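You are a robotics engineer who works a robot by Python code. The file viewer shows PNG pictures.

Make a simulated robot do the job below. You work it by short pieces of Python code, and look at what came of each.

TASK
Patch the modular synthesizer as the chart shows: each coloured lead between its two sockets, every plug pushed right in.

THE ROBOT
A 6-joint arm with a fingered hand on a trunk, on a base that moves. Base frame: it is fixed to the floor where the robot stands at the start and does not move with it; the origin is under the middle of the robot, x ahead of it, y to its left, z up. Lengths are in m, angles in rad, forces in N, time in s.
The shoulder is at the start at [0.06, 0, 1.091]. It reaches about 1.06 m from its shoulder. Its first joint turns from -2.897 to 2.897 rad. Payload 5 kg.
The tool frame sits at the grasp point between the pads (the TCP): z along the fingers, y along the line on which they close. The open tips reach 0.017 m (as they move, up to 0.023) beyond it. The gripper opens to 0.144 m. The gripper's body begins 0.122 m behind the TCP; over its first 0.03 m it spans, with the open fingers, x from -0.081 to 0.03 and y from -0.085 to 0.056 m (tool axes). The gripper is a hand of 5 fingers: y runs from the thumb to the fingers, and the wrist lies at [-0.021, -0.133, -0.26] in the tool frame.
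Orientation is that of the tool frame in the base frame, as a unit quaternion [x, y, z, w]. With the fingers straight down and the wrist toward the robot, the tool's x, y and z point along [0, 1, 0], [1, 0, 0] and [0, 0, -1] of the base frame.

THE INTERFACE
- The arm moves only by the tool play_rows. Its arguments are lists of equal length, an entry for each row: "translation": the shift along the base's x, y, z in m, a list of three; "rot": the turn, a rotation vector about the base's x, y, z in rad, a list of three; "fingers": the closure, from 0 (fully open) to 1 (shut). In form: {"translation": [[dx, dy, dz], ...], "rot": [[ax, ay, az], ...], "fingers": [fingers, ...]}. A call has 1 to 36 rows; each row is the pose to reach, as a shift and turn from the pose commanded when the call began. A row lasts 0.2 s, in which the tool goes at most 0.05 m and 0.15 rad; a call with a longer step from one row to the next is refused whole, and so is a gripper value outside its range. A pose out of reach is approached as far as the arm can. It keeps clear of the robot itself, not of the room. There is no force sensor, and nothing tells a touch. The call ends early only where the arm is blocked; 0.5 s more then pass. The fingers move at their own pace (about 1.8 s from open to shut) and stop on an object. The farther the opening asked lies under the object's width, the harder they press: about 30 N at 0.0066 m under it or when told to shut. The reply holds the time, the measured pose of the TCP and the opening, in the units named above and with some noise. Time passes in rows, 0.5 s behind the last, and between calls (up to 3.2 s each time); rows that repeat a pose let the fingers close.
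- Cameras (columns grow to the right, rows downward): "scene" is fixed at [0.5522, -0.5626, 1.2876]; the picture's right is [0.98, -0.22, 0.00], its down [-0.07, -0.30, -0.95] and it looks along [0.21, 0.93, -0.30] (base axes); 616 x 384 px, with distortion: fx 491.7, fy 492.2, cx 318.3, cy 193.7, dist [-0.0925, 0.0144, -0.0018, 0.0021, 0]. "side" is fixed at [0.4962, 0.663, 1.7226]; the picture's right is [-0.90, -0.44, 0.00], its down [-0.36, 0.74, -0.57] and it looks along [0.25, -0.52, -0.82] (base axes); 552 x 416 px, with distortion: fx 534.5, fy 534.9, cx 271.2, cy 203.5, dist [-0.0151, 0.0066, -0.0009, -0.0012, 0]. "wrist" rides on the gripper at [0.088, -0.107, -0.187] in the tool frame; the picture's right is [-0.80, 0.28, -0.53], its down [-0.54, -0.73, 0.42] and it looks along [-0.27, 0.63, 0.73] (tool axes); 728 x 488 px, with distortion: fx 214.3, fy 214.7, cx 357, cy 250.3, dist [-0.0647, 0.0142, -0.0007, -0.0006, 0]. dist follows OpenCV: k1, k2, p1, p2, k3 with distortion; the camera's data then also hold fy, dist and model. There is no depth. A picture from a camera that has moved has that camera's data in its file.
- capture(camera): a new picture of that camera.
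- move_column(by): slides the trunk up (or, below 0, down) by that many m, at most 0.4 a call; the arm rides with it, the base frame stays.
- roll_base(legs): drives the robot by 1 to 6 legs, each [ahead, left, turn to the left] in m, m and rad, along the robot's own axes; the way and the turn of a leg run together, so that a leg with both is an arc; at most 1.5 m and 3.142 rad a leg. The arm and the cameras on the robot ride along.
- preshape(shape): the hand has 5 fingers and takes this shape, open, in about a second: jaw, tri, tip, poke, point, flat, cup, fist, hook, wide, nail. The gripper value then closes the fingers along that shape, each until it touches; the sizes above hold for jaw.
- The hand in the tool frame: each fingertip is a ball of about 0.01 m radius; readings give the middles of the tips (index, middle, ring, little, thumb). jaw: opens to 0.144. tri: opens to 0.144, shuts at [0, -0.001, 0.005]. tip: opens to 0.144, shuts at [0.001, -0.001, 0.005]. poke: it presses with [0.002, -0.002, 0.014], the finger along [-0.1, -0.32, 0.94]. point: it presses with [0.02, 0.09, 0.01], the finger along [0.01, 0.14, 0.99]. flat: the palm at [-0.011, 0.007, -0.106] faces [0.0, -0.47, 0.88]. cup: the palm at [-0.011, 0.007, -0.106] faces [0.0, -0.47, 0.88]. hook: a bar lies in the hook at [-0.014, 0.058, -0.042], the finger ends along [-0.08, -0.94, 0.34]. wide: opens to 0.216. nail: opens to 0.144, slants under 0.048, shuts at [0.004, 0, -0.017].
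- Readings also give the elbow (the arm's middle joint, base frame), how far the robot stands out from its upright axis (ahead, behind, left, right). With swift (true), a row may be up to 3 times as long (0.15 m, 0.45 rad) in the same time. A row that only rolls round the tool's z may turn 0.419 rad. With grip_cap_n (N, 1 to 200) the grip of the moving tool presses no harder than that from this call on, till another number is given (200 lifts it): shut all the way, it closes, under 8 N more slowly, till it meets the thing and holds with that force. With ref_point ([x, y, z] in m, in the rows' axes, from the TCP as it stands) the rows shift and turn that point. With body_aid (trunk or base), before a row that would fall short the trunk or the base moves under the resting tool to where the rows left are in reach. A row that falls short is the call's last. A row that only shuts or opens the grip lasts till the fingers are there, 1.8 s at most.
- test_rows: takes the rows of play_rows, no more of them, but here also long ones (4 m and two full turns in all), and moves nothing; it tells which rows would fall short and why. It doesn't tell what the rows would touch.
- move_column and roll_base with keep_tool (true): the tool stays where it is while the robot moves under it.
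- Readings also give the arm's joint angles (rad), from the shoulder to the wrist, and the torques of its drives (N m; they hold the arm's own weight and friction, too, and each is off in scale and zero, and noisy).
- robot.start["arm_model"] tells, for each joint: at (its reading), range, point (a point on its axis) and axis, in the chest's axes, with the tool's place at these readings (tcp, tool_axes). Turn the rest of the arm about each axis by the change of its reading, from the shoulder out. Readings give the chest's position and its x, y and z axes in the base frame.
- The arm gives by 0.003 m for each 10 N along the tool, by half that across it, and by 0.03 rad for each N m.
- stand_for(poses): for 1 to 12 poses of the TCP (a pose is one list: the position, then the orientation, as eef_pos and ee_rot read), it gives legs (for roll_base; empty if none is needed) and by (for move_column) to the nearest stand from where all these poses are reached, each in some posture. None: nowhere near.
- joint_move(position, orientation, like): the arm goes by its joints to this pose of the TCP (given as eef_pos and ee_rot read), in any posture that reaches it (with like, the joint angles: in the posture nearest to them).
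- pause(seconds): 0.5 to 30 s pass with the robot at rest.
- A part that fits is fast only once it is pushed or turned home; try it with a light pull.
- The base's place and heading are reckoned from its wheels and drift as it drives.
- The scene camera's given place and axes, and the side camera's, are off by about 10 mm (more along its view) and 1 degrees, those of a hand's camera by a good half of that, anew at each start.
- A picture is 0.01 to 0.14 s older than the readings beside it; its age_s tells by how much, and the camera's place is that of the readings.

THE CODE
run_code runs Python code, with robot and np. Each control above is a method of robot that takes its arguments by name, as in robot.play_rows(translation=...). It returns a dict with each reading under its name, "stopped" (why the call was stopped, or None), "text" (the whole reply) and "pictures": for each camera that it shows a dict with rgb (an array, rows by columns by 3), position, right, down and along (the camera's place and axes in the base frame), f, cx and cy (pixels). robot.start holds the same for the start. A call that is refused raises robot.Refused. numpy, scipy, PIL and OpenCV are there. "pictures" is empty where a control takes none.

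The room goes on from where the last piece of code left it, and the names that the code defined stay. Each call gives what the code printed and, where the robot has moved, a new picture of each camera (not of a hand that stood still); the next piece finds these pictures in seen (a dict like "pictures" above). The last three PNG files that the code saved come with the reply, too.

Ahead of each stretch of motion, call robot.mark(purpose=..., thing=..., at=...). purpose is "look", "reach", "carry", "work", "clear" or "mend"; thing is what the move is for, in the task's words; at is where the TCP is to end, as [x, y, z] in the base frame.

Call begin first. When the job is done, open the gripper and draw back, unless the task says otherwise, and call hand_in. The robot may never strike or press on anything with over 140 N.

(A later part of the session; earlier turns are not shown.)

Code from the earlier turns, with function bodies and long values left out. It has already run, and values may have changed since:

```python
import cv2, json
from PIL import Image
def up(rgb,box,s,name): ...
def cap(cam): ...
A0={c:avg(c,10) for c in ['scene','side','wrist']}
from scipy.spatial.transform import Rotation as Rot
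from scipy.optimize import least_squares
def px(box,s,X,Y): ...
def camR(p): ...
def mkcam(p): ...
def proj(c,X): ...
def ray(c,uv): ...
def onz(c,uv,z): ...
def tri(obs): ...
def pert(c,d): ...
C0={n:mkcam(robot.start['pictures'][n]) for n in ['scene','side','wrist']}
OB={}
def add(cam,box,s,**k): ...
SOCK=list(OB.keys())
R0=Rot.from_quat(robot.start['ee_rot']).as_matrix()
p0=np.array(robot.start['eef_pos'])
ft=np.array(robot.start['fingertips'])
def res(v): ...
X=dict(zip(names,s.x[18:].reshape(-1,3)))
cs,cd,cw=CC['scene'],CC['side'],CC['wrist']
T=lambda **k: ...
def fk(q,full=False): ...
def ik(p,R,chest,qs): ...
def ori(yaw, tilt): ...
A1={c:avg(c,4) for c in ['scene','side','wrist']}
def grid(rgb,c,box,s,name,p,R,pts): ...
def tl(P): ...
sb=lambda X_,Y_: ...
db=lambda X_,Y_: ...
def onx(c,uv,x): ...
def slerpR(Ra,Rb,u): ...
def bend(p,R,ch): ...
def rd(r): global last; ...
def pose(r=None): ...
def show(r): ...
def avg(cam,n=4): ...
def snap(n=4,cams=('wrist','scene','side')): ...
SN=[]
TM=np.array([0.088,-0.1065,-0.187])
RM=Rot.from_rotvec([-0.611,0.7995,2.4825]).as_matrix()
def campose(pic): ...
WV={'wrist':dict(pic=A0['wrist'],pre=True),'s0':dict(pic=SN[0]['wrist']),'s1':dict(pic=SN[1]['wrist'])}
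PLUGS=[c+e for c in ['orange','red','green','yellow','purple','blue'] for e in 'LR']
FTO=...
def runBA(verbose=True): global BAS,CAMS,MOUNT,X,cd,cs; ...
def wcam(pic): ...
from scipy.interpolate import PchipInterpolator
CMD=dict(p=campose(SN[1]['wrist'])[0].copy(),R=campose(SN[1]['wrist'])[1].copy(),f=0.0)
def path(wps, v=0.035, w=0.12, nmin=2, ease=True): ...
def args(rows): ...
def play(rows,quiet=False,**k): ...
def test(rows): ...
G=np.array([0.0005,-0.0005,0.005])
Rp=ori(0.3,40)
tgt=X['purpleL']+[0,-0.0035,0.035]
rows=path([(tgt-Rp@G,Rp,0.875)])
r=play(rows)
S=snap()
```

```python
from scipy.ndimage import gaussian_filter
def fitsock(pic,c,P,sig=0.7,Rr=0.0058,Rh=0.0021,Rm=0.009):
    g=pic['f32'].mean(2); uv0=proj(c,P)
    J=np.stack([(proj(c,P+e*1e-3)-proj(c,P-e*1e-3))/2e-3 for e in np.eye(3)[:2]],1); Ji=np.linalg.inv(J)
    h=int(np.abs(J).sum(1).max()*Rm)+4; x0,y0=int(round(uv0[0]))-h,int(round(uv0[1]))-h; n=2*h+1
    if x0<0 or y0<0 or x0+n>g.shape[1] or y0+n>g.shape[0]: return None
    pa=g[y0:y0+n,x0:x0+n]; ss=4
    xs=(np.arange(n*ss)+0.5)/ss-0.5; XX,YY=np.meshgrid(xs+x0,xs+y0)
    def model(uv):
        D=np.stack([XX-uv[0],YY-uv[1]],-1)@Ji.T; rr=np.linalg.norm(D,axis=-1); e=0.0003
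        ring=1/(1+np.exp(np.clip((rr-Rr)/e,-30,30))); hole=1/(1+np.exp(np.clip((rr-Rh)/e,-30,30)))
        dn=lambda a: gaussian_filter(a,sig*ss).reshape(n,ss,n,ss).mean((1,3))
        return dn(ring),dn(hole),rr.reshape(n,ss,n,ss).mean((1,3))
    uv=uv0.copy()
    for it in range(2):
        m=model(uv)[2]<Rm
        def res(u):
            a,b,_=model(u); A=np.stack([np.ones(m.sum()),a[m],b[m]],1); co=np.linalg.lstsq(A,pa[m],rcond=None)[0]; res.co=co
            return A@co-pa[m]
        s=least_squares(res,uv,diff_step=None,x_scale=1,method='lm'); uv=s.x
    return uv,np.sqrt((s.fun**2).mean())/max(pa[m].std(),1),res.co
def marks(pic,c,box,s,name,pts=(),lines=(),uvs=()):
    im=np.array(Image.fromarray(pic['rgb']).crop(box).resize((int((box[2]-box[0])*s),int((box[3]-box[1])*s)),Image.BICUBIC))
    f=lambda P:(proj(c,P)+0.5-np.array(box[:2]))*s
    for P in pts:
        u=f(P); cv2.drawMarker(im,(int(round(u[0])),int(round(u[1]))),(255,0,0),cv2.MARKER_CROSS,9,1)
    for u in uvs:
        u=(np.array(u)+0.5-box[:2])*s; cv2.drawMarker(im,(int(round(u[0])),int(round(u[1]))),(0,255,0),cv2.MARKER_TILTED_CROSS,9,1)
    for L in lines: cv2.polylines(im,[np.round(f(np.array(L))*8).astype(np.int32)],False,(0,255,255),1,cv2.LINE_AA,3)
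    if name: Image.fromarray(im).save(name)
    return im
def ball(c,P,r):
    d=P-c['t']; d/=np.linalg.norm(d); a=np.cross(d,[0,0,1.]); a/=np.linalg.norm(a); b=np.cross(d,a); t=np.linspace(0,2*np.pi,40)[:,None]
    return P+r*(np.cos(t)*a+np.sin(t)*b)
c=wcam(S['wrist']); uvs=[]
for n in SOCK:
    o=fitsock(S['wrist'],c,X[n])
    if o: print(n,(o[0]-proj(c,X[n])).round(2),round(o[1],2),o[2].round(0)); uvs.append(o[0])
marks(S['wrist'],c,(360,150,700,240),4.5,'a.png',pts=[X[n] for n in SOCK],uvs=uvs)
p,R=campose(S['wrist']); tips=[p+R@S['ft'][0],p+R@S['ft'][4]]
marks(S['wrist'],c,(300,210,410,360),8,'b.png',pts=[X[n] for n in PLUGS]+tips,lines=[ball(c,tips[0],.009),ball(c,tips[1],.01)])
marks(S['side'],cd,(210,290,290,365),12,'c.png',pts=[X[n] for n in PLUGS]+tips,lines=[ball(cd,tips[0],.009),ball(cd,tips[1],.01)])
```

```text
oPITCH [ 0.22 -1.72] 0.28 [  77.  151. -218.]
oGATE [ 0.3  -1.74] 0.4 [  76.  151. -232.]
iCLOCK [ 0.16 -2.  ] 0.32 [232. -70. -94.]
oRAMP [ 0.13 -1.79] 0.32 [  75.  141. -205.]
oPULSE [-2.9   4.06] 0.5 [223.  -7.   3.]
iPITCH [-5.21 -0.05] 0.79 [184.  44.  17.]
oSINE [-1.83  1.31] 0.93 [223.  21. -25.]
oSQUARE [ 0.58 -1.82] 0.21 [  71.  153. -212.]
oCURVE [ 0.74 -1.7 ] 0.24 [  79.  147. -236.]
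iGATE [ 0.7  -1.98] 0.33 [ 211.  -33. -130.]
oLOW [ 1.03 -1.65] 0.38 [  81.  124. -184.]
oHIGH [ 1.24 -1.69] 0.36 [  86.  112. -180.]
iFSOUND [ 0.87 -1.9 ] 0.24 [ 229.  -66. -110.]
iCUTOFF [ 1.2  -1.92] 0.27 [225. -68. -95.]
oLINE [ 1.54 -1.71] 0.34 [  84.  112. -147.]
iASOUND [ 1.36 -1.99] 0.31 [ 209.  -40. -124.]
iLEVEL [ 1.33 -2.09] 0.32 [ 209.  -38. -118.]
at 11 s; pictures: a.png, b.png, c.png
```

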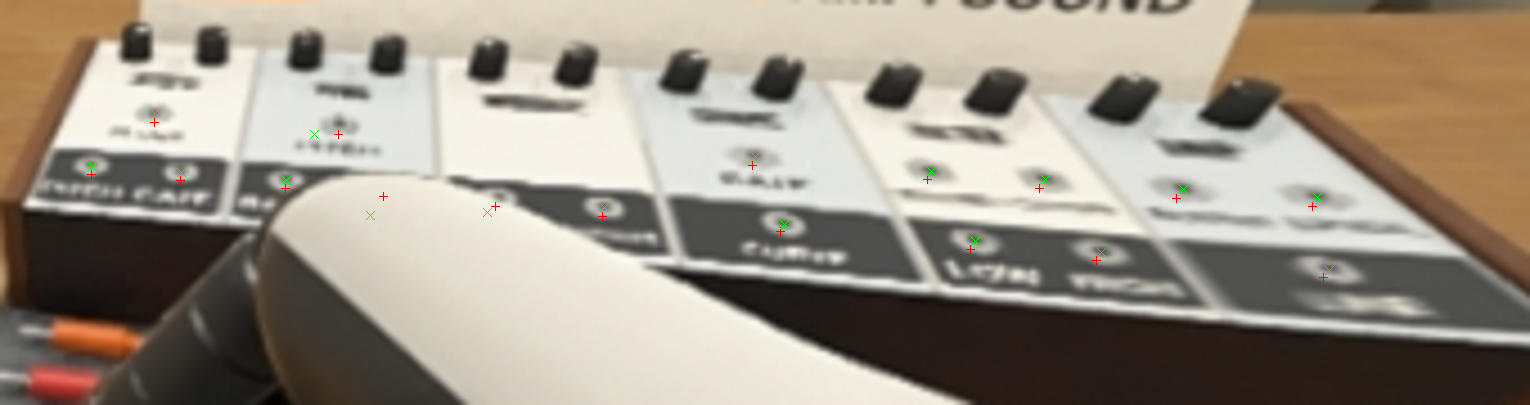

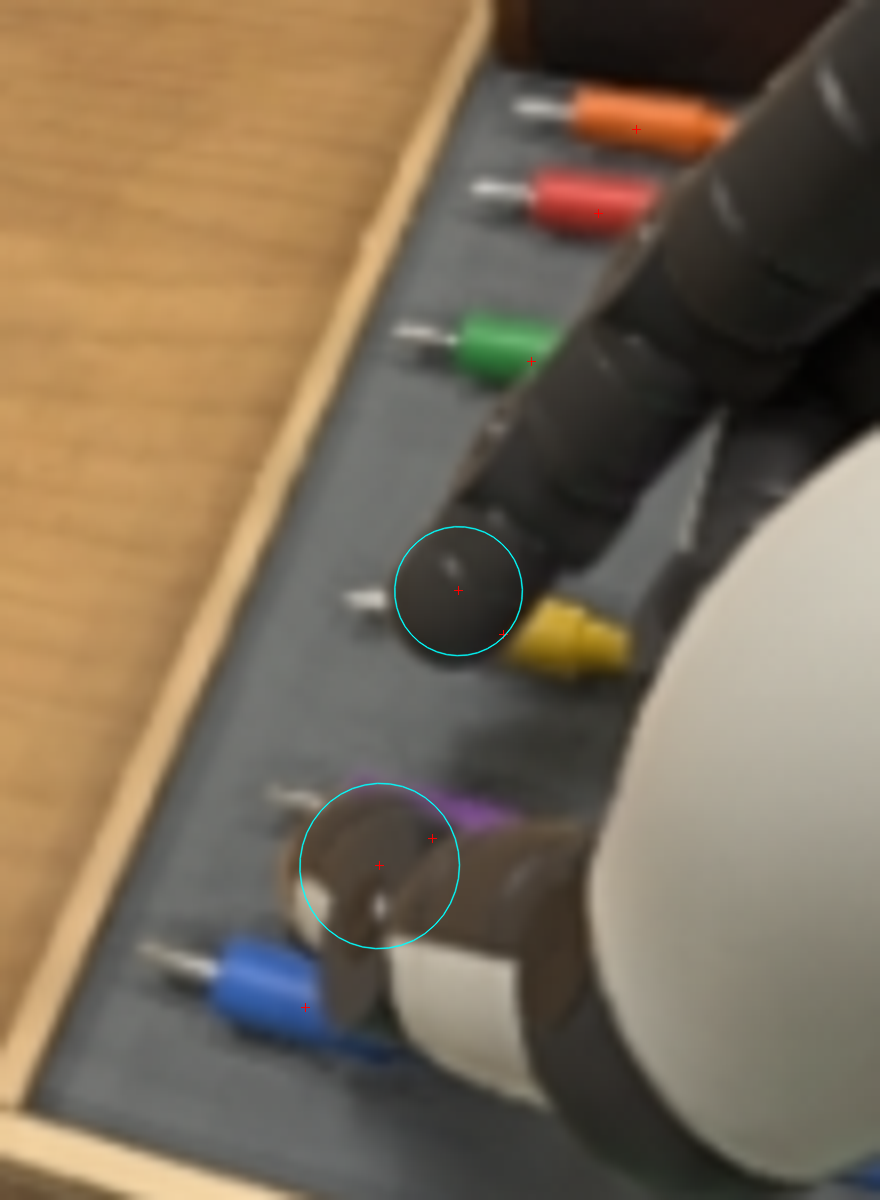

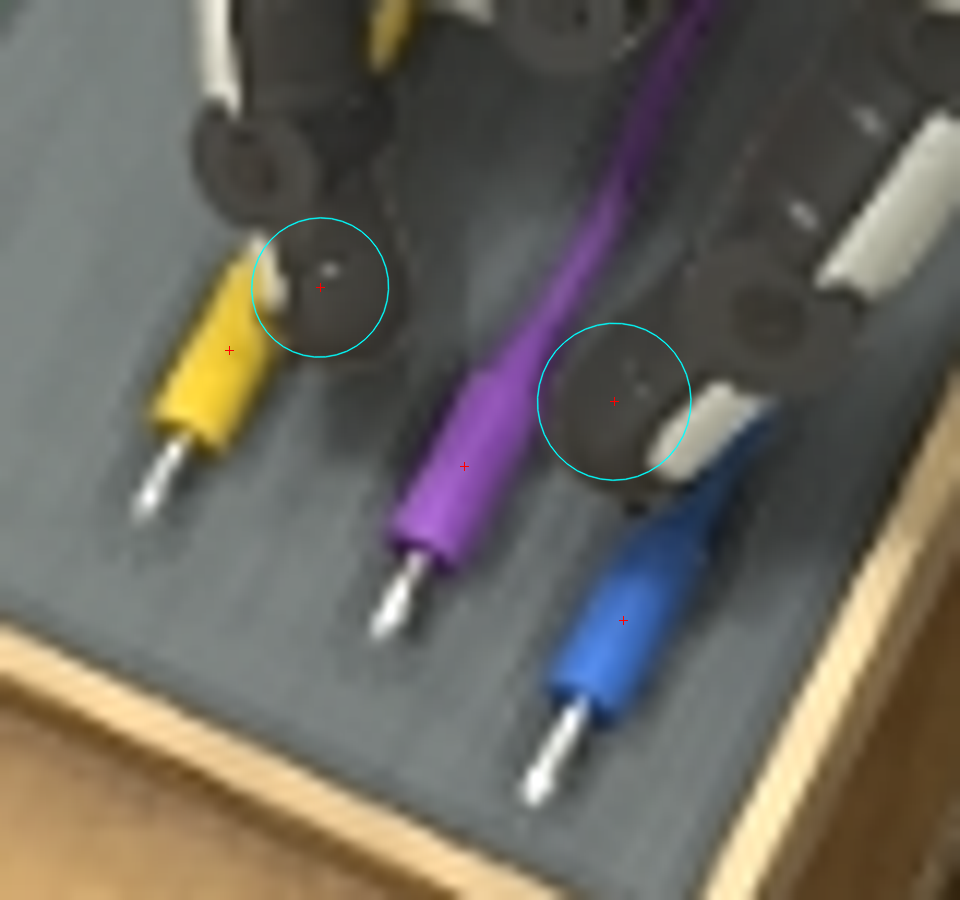

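```python
def addview(name,S,socks):
    WV[name]=dict(pic=S['wrist']); c=wcam(S['wrist'])
    for n in socks:
        o=fitsock(S['wrist'],c,X[n])
        if o and o[1]<0.45 and np.abs(o[0]-proj(c,X[n])).max()<3: OB[n][name]=o[0]
        else: print('skip',n)
# replace hand picks by template fits in the earlier views
for vn,pic,c in [('side',A0['side'],cd),('scene',A0['scene'],cs),('wrist',A0['wrist'],CAMS['wrist']),('s0',SN[0]['wrist'],CAMS['s0']),('s1',SN[1]['wrist'],CAMS['s1'])]:
    dd=[]
    for n in SOCK:
        if vn in OB[n]:
            o=fitsock(pic,c,X[n]); dd.append(o[0]-OB[n][vn])
            if np.abs(dd[-1]).max()<0.7: OB[n][vn]=o[0]
    print(vn,np.mean(dd,0),np.std(dd,0))
addview('s2',S,[n for n in SOCK if n not in('oPULSE','iPITCH','oSINE')])
add('s2',(300,210),8,orangeL=(637,121)); add('s2',(270,200),7,trayL=(180,1072))
FTO+=[('s2','w',S['ft'][0],px((300,210),8,457,600),.4),('s2','side',S['ft'][0],px((210,290),12,338,297),.4),('s2','side',S['ft'][4],px((210,290),12,630,412),.4)]
runBA()
```

```text
side [0.0447 0.001 ] [0.0756 0.1092]
scene [ 0.1611 -0.006 ] [0.1661 0.1166]
wrist [0.0988 0.0718] [0.1117 0.1736]
s0 [0.1157 0.1482] [0.0804 0.098 ]
s1 [0.2461 0.1443] [0.0015 0.3052]
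cost 32.10587129333136 404
[[-0.0038 -0.0055 -0.0105  0.0085 -0.0067  0.0084]
 [ 0.0022  0.001  -0.0063 -0.0091  0.0037 -0.0046]
 [ 0.0024 -0.0026  0.0041 -0.0059  0.0021  0.003 ]] [-0.0015 -0.0011  0.0001]
mount sd [0.0006 0.0007 0.0009 0.0023 0.0022 0.0025]
{'wrist': array([-0.    , -0.    , -0.0002,  0.    , -0.0005,  0.0001]), 's0': array([-0.0002, -0.0002,  0.0002, -0.0014,  0.0005, -0.0006]), 's1': array([ 0.0007,  0.0002,  0.0005,  0.0019, -0.0013,  0.0012]), 's2': array([-0.0003, -0.    , -0.0005, -0.0003,  0.0026, -0.0007])}
oPITCH [0.8696 0.4023 0.9421] [0.0008 0.0007 0.0008]
oCURVE [0.8708 0.176  0.9421] [0.0009 0.001  0.0008]
iLEVEL [0.9114 0.0199 0.9421] [0.0013 0.0014 0.0008]
redL [0.798  0.3963 0.8998] [0.0009 0.0007 0.0009]
purpleL [0.6637 0.3887 0.9   ] [0.0007 0.0007 0.0009]
blueL [0.6349 0.3984 0.8999] [0.0007 0.0007 0.0009]
purpleR [0.6643 0.0172 0.8998] [0.0013 0.0013 0.0009]
side rms 0.13; scene rms 0.16; wrist rms 0.18; s0 rms 0.17; s1 rms 0.15; s2 rms 0.17; [[-0.8, -0.1], [0.6, -0.4], [0.1, 0.2], [0.5, -0.6], [-0.0, 0.0], [-0.6, 0.3], [-0.2, 0.7], [-0.3, 0.0], [-0.0, -0.3], [-0.4, 0.0], [-0.1, -0.1]]
at 11 s; pictures: none, as the robot has not moved
```

```python
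CMD['p']=CMD['p']+[0.0004,0.0009,0.0005]
ZM=0.8945
Rp=ori(-3.5,40)
rows=path([([0.6660,0.3818,0.918],Rp,0.922),([0.6660,0.3818,0.9070],Rp,0.922)],v=[0.012,0.006])
r=play(rows)
S=snap(3); print(campose(S['wrist'])[0],r['joint torques'])
def view3(S,P,w=(45,30,30),s=None,name='a.png',pts=(),lines=(),tips=False):
    ims=[]
    for cam,c,h in zip(('wrist','scene','side'),(wcam(S['wrist']),cs,cd),w):
        if cam not in S: continue
        u=np.round(proj(c,P)).astype(int); L=list(lines)
        if tips:
            p,R=campose(S['wrist']); L+=[ball(c,p+R@S['ft'][0],.009),ball(c,p+R@S['ft'][4],.01)]
        ims.append(marks(S[cam],c,(u[0]-h,u[1]-h,u[0]+h,u[1]+h),300/h,None,pts=pts,lines=L))
    Image.fromarray(np.concatenate([i[:599,:599] for i in ims],1)).save(name)
view3(S,X['purpleL'])
```

```text
t 12.3 rows 6 pos [0.6671 0.3805 0.9091] err mm [ 1.1 -1.3  2.1] rot err [0.004 0.    0.002] open 0.0101 idx [0.0015 0.016  0.0057] thumb [ 0.0007 -0.0159  0.0042] q [0.257, -0.426, 0.0, 2.25, 0.646, 1.042, -0.681] chest [0.1761, 0.2782, 0.8204]
[0.6656 0.3809 0.9082] [-0.58, -9.49, -0.4, -16.34, 1.75, -0.01, -0.07]
at 12 s; pictures: scene, wrist, side, a.png
```

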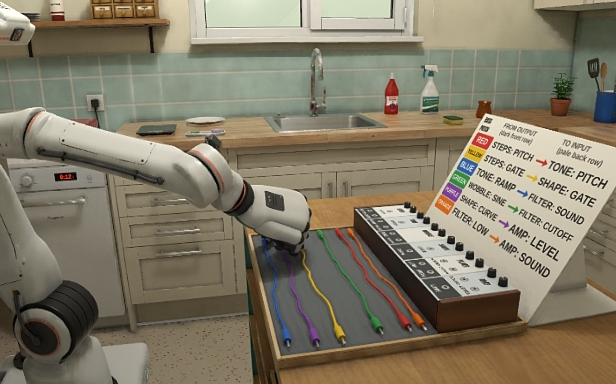

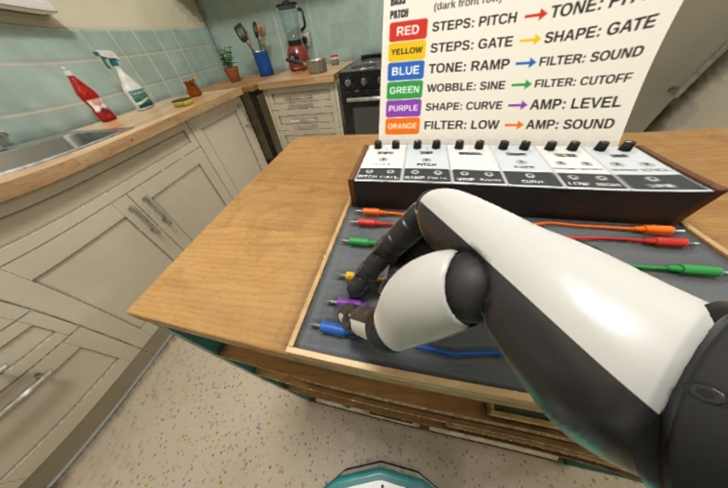

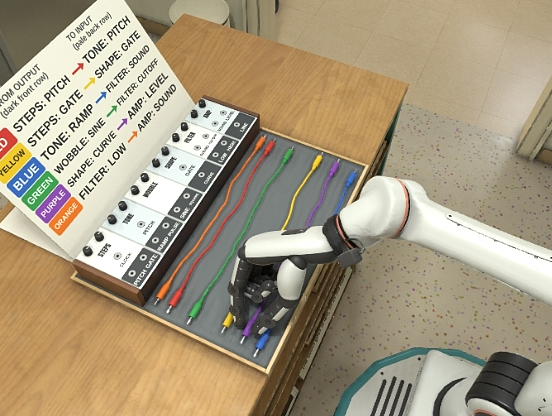

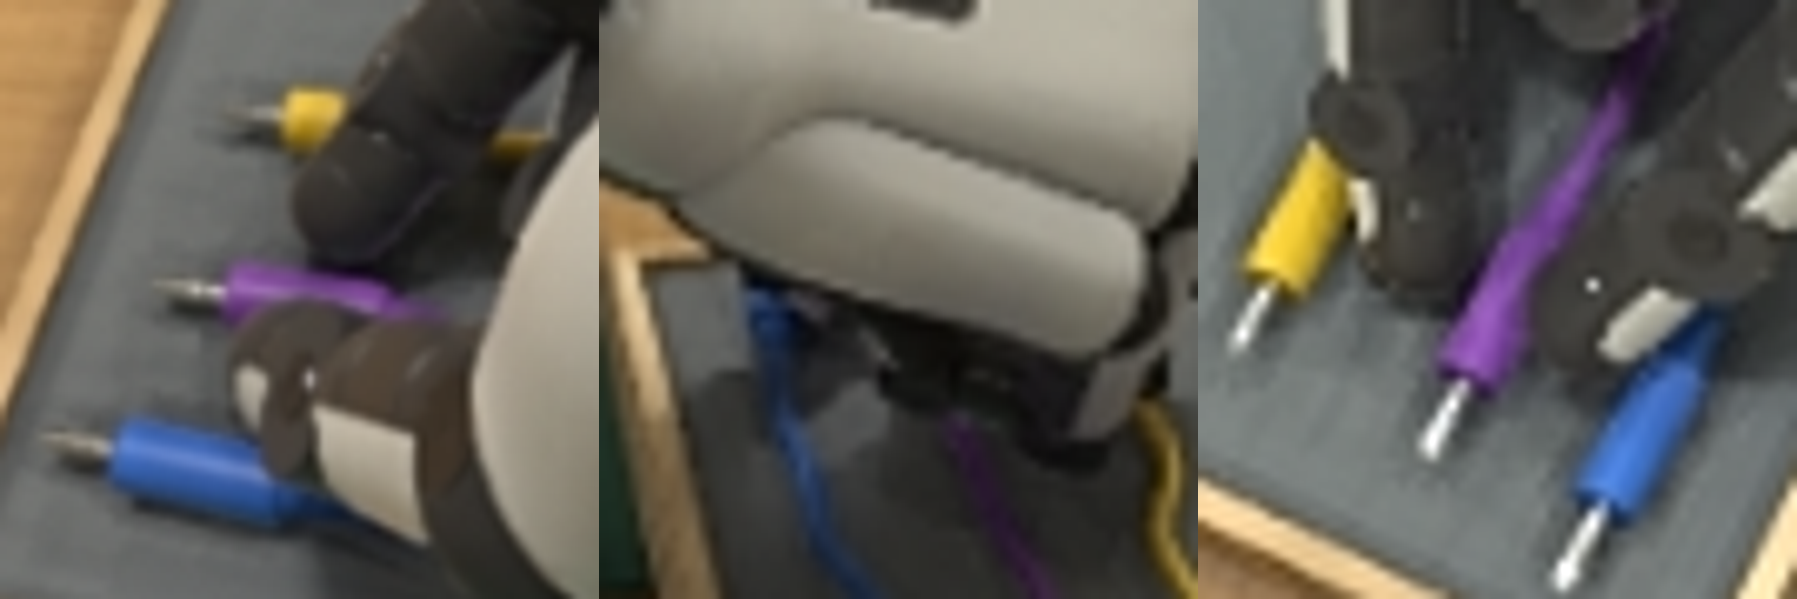

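```python
r=play([(CMD['p'],CMD['R'],1.0)]*3); print(r['joint torques'])
S=snap(3); view3(S,X['purpleL'],name='a.png'); print(campose(S['wrist'])[0])
robot.mark(purpose='carry',thing='purple lead, first plug to AMP: LEVEL',at=(X['iLEVEL']+[0,0,0.02]).round(3).tolist())
rows=path([(CMD['p']+[0.004,-0.012,0.035],CMD['R'],1.0)],v=0.01)
r=play(rows); print(r['joint torques'])
S=snap(3); view3(S,pose()[0],name='b.png')
```

```text
t 13.6 rows 3 pos [0.6654 0.3811 0.9112] err mm [-0.6 -0.7  4.2] rot err [ 0.004 -0.003  0.001] open 0.0 idx [0.0027 0.001  0.0041] thumb [ 0.0012 -0.0132  0.0053] q [0.258, -0.429, 0.0, 2.25, 0.648, 1.044, -0.679] chest [0.176, 0.2782, 0.8204]
[0.65, -6.73, -0.4, -13.75, 0.44, -0.29, -0.34]
[0.665  0.3815 0.9107]
t 15.3 rows 6 pos [0.6712 0.3698 0.9417] err mm [ 1.2  0.  -0.3] rot err [ 0.002 -0.001  0.001] open 0.0 idx [0.003  0.0058 0.0059] thumb [-0.0004 -0.0076  0.004 ] q [0.29, -0.417, 0.0, 2.162, 0.579, 1.129, -0.654] chest [0.1762, 0.2782, 0.8203]
[0.53, -10.16, -0.46, -18.07, 2.34, -0.04, -0.06]
at 16 s; pictures: scene, wrist, side, a.png, b.png
```

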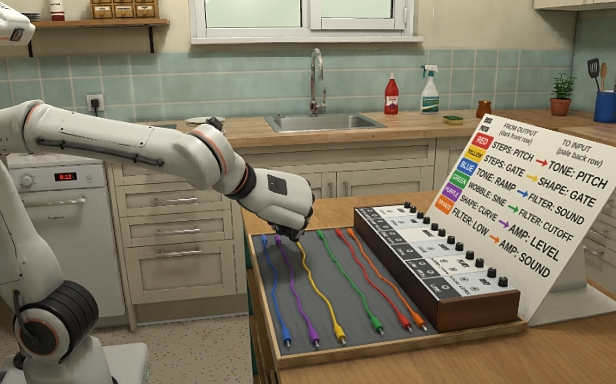

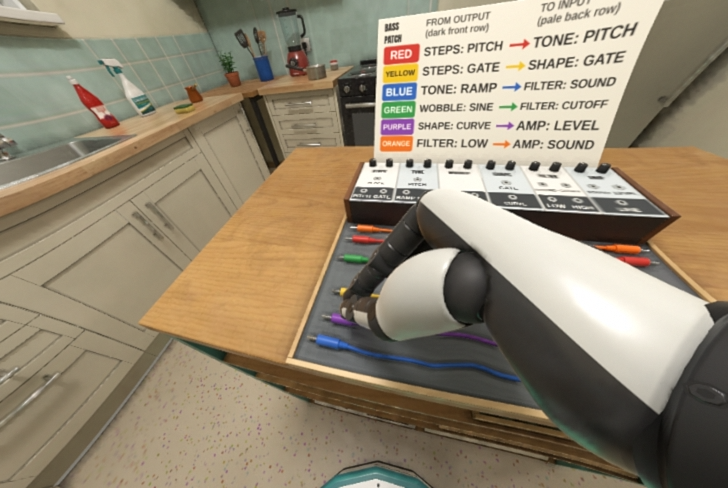

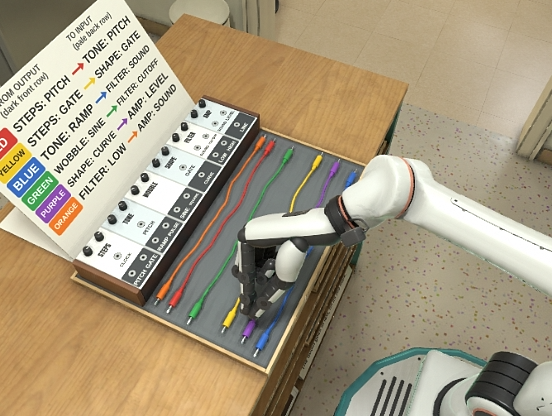

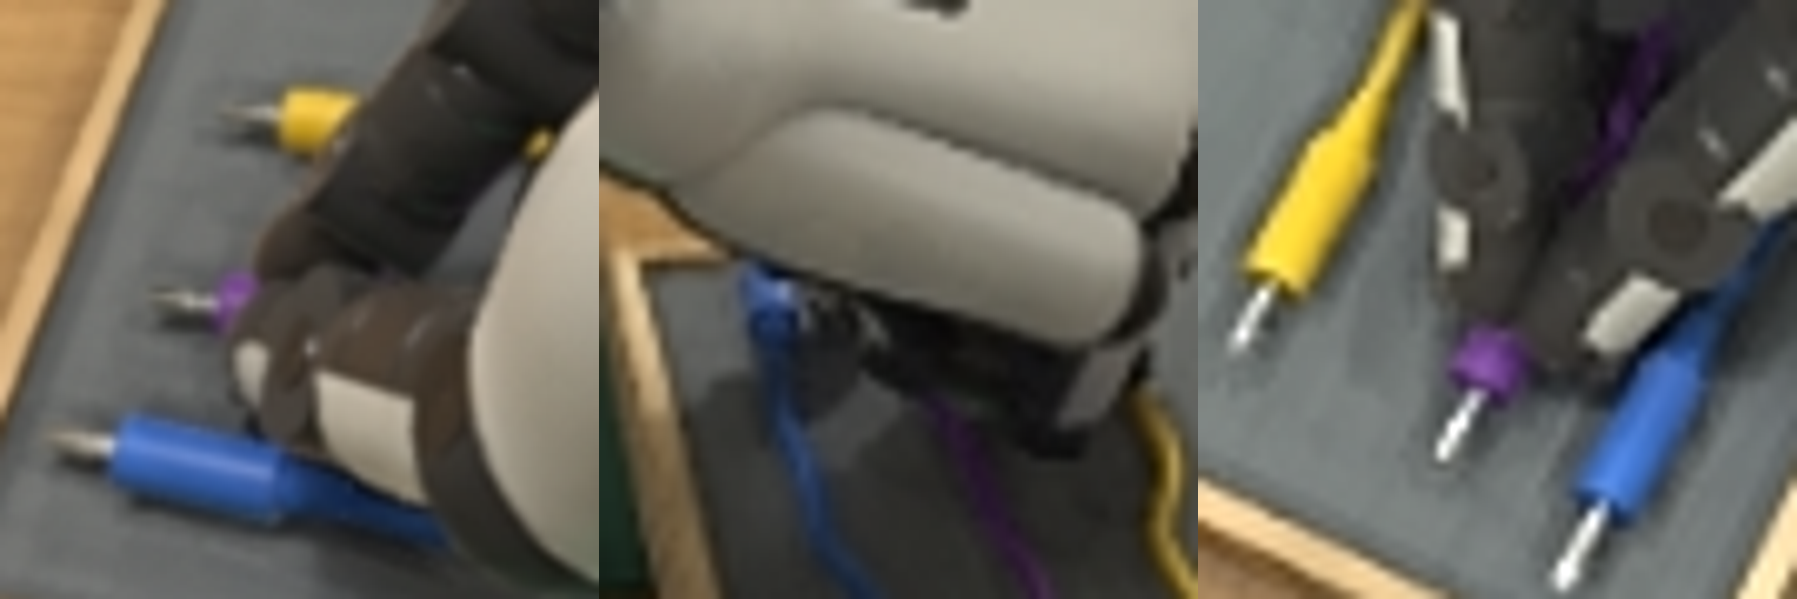

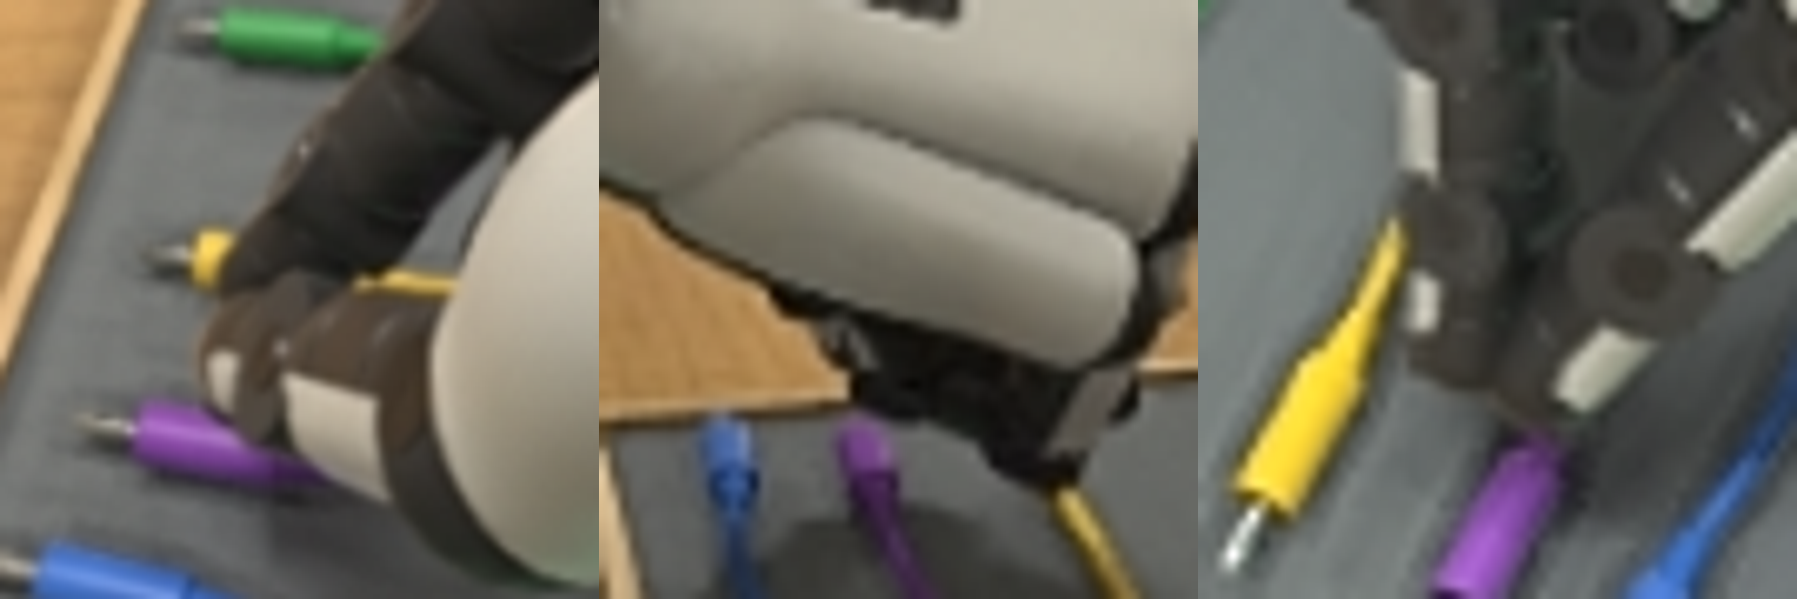

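```python
robot.mark(purpose='mend',thing='purple lead, left plug',at=X['purpleL'].round(3).tolist())
r=rd(robot.preshape(shape='nail')); print(r['opening'],r['fingertips']); CMD['f']=0.0
r=play([(CMD['p'],CMD['R'],0.86)]); print(r['fingertips'])
S=snap(4); view3(S,pose()[0],w=(45,40,45),name='a.png')
p,R=campose(S['wrist'])
u=np.round(proj(cd,p)).astype(int); marks(S['side'],cd,(u[0]-45,u[1]-60,u[0]+55,u[1]+30),12,'b.png',pts=[p,p+R@S['ft'][0],p+R@S['ft'][4]])
marks(S['wrist'],wcam(S['wrist']),(320,240,420,350),10,'c.png',pts=[p,p+R@S['ft'][0],p+R@S['ft'][4]])
```

```text
0.1333 [[0.0009, 0.0733, 0.0062], [-0.0115, -0.005, -0.067], [-0.0356, -0.0097, -0.0786], [-0.0511, -0.011, -0.0889], [0.0005, -0.0778, 0.0038]]
t 19.6 rows 1 pos [0.6708 0.3702 0.9425] err mm [0.8 0.4 0.5] rot err [ 0.002 -0.001  0.001] open 0.0194 idx [ 0.0041  0.0177 -0.0162] thumb [ 0.0033 -0.0195 -0.0176] q [0.291, -0.417, 0.0, 2.161, 0.579, 1.133, -0.656] chest [0.1762, 0.2782, 0.8203]
[[0.0041, 0.0177, -0.0162], [-0.013, -0.0058, -0.0678], [-0.0356, -0.0097, -0.0786], [-0.0511, -0.0112, -0.0879], [0.0033, -0.0195, -0.0176]]
at 20 s; pictures: scene, wrist, side, a.png, b.png, c.png
```

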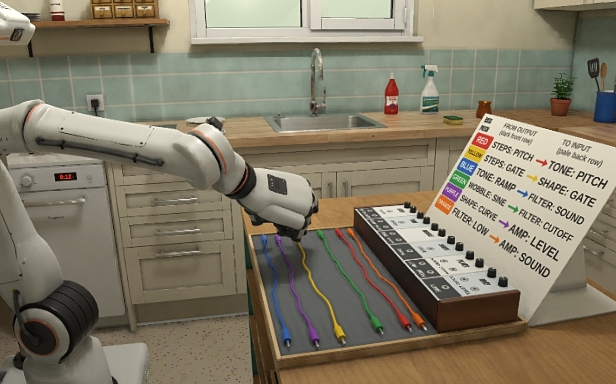

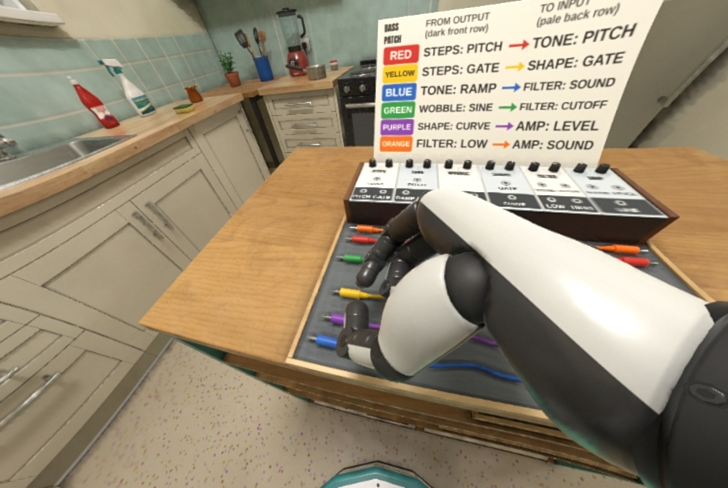

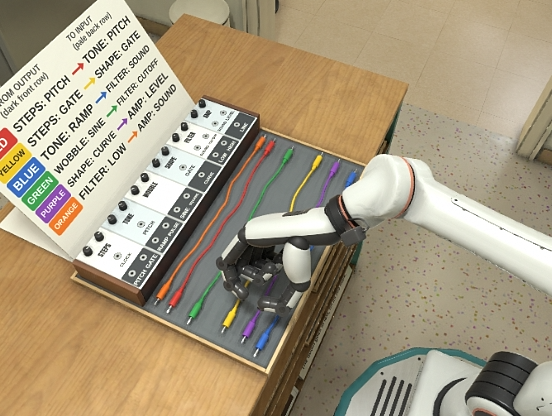

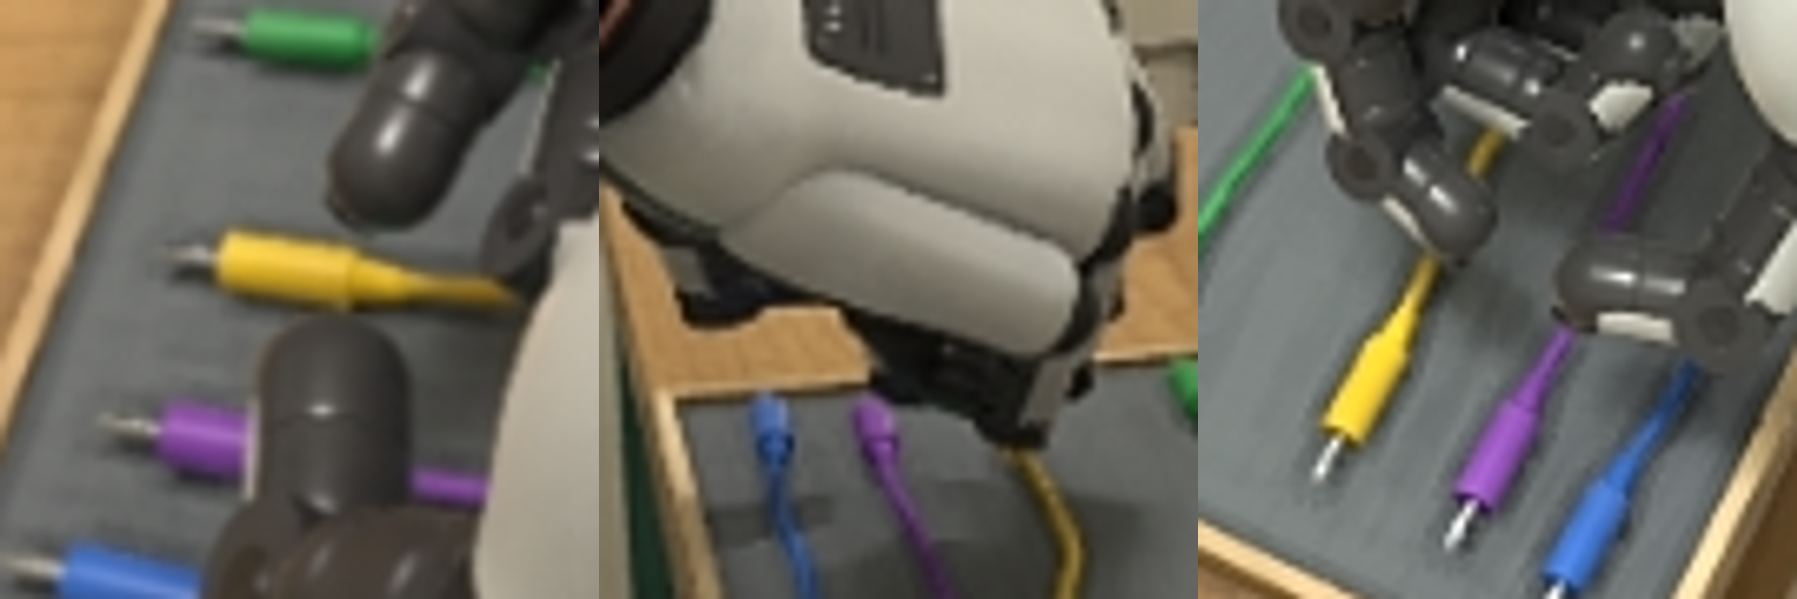

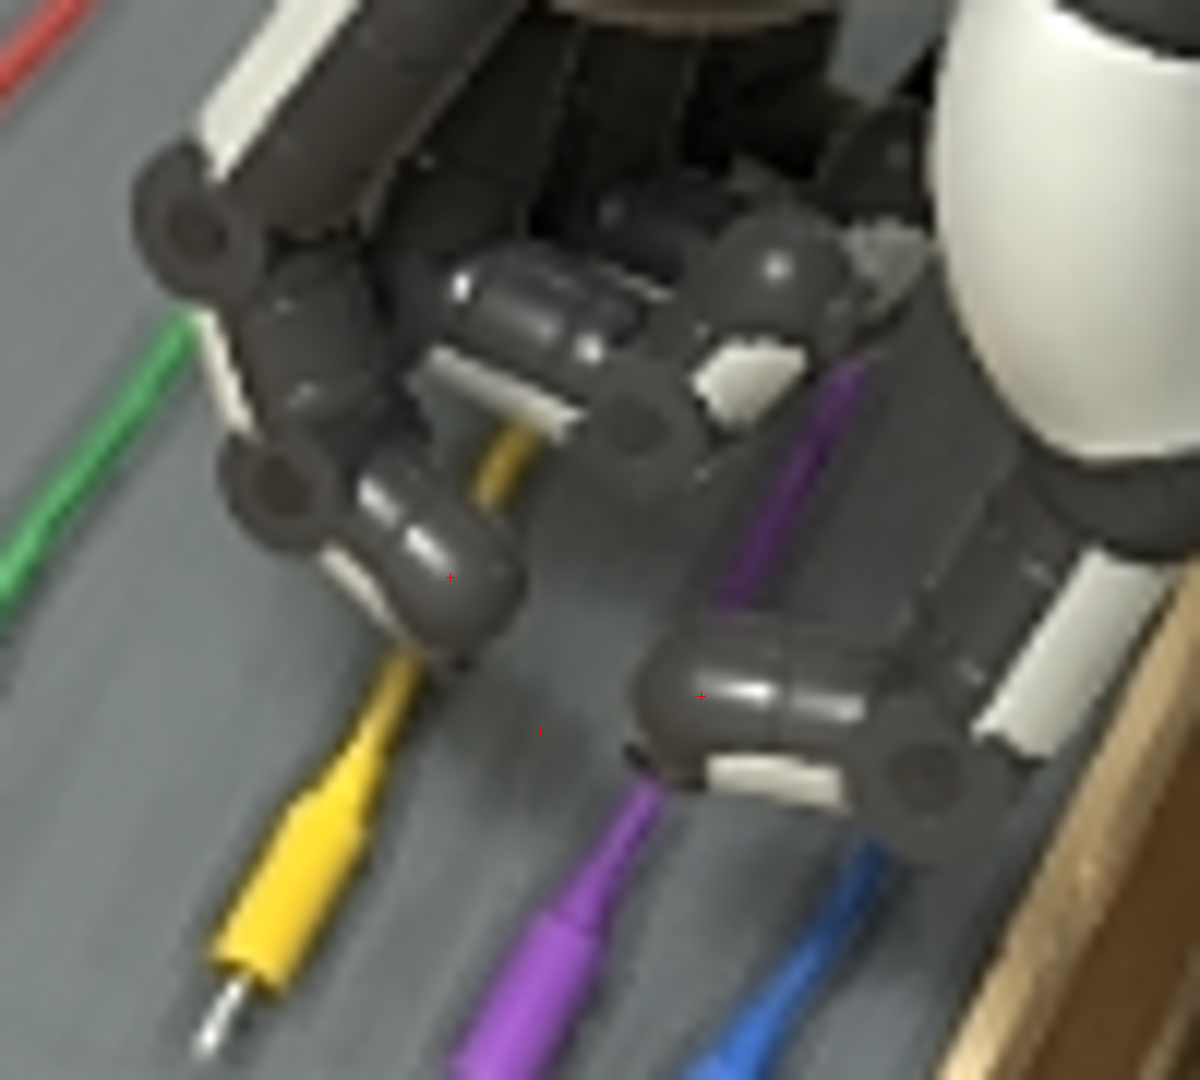

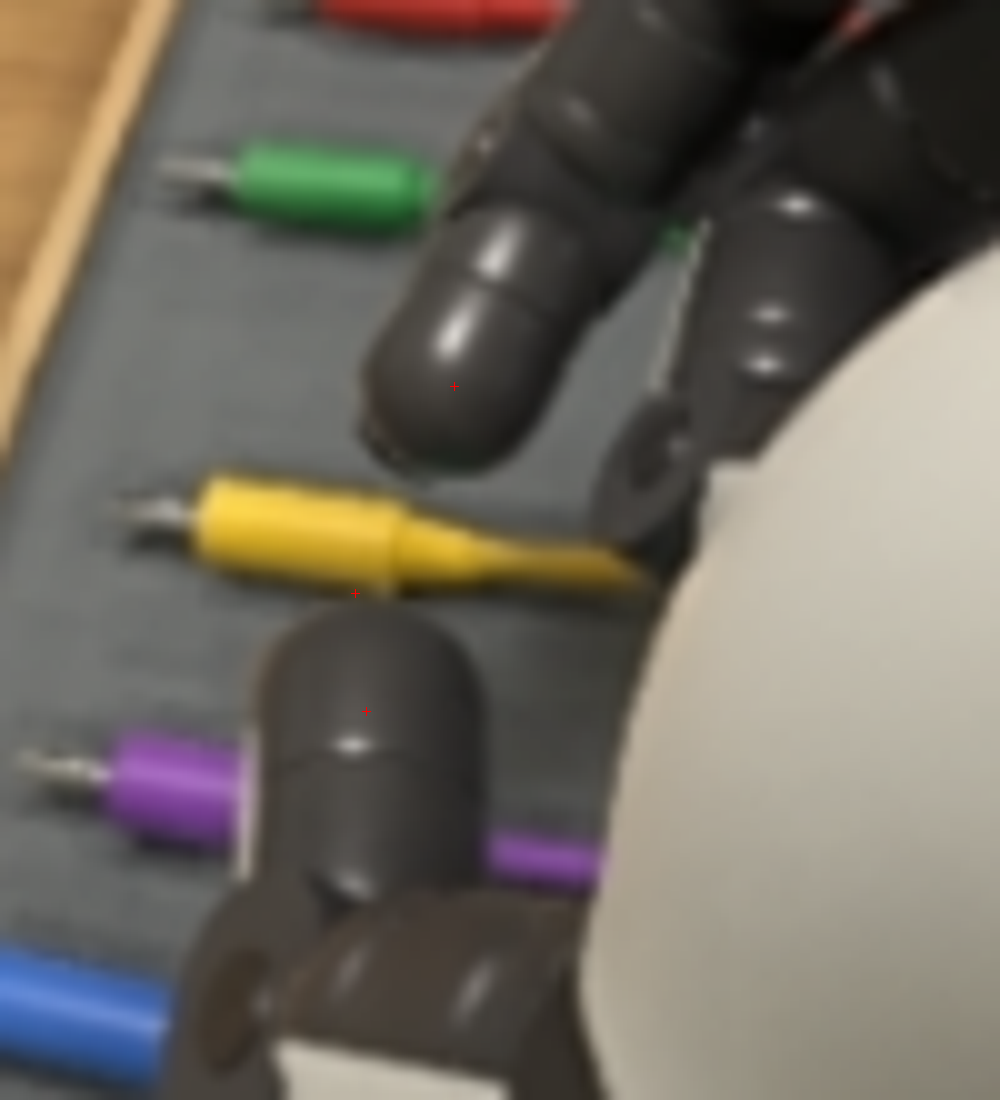

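```python
def plugl(P,u,c):
    # outline of a plug: P body centre, u towards the pin
    u=u/np.linalg.norm(u); d=P-c['t']; n=np.cross(u,d); n/=np.linalg.norm(n); m=np.cross(n,u)
    t=np.linspace(0,2*np.pi,30)[:,None]; ci=lambda s,r: P+u*s+r*(np.cos(t)*n+np.sin(t)*m)
    return [ci(.013,.0055),ci(-.013,.0055),[P+u*.013+n*.0055,P-u*.013+n*.0055],[P+u*.013-n*.0055,P-u*.013-n*.0055],[P+u*.013,P+u*.027],[P-u*.013,P-u*.022]]
for k,nm in [(3,'a.png'),(4,'b.png')]:
    S=SN[k]; p,R=campose(S['wrist']); ims=[]
    for cam,c,h in (('wrist',wcam(S['wrist']),35),('side',cd,25)):
        u=np.round(proj(c,X['purpleL'])).astype(int)
        L=[ball(c,p+R@S['ft'][0],.009),ball(c,p+R@S['ft'][4],.01)]+plugl(X['purpleL'],np.array([0,1.,0]),c)+plugl(X['blueL'],np.array([0,1.,0]),c)+plugl(X['yellowL'],np.array([0,1.,0]),c)
        ims.append(marks(S[cam],c,(u[0]-h,u[1]-h,u[0]+h,u[1]+h),420/h,None,lines=L)[:839,:839])
    Image.fromarray(np.concatenate(ims,1)).save(nm)
S=SN[2]; up(S['side']['rgb'],(215,290,285,345),18,'c.png')
```

```text
at 20 s; pictures: a.png, b.png, c.png
```

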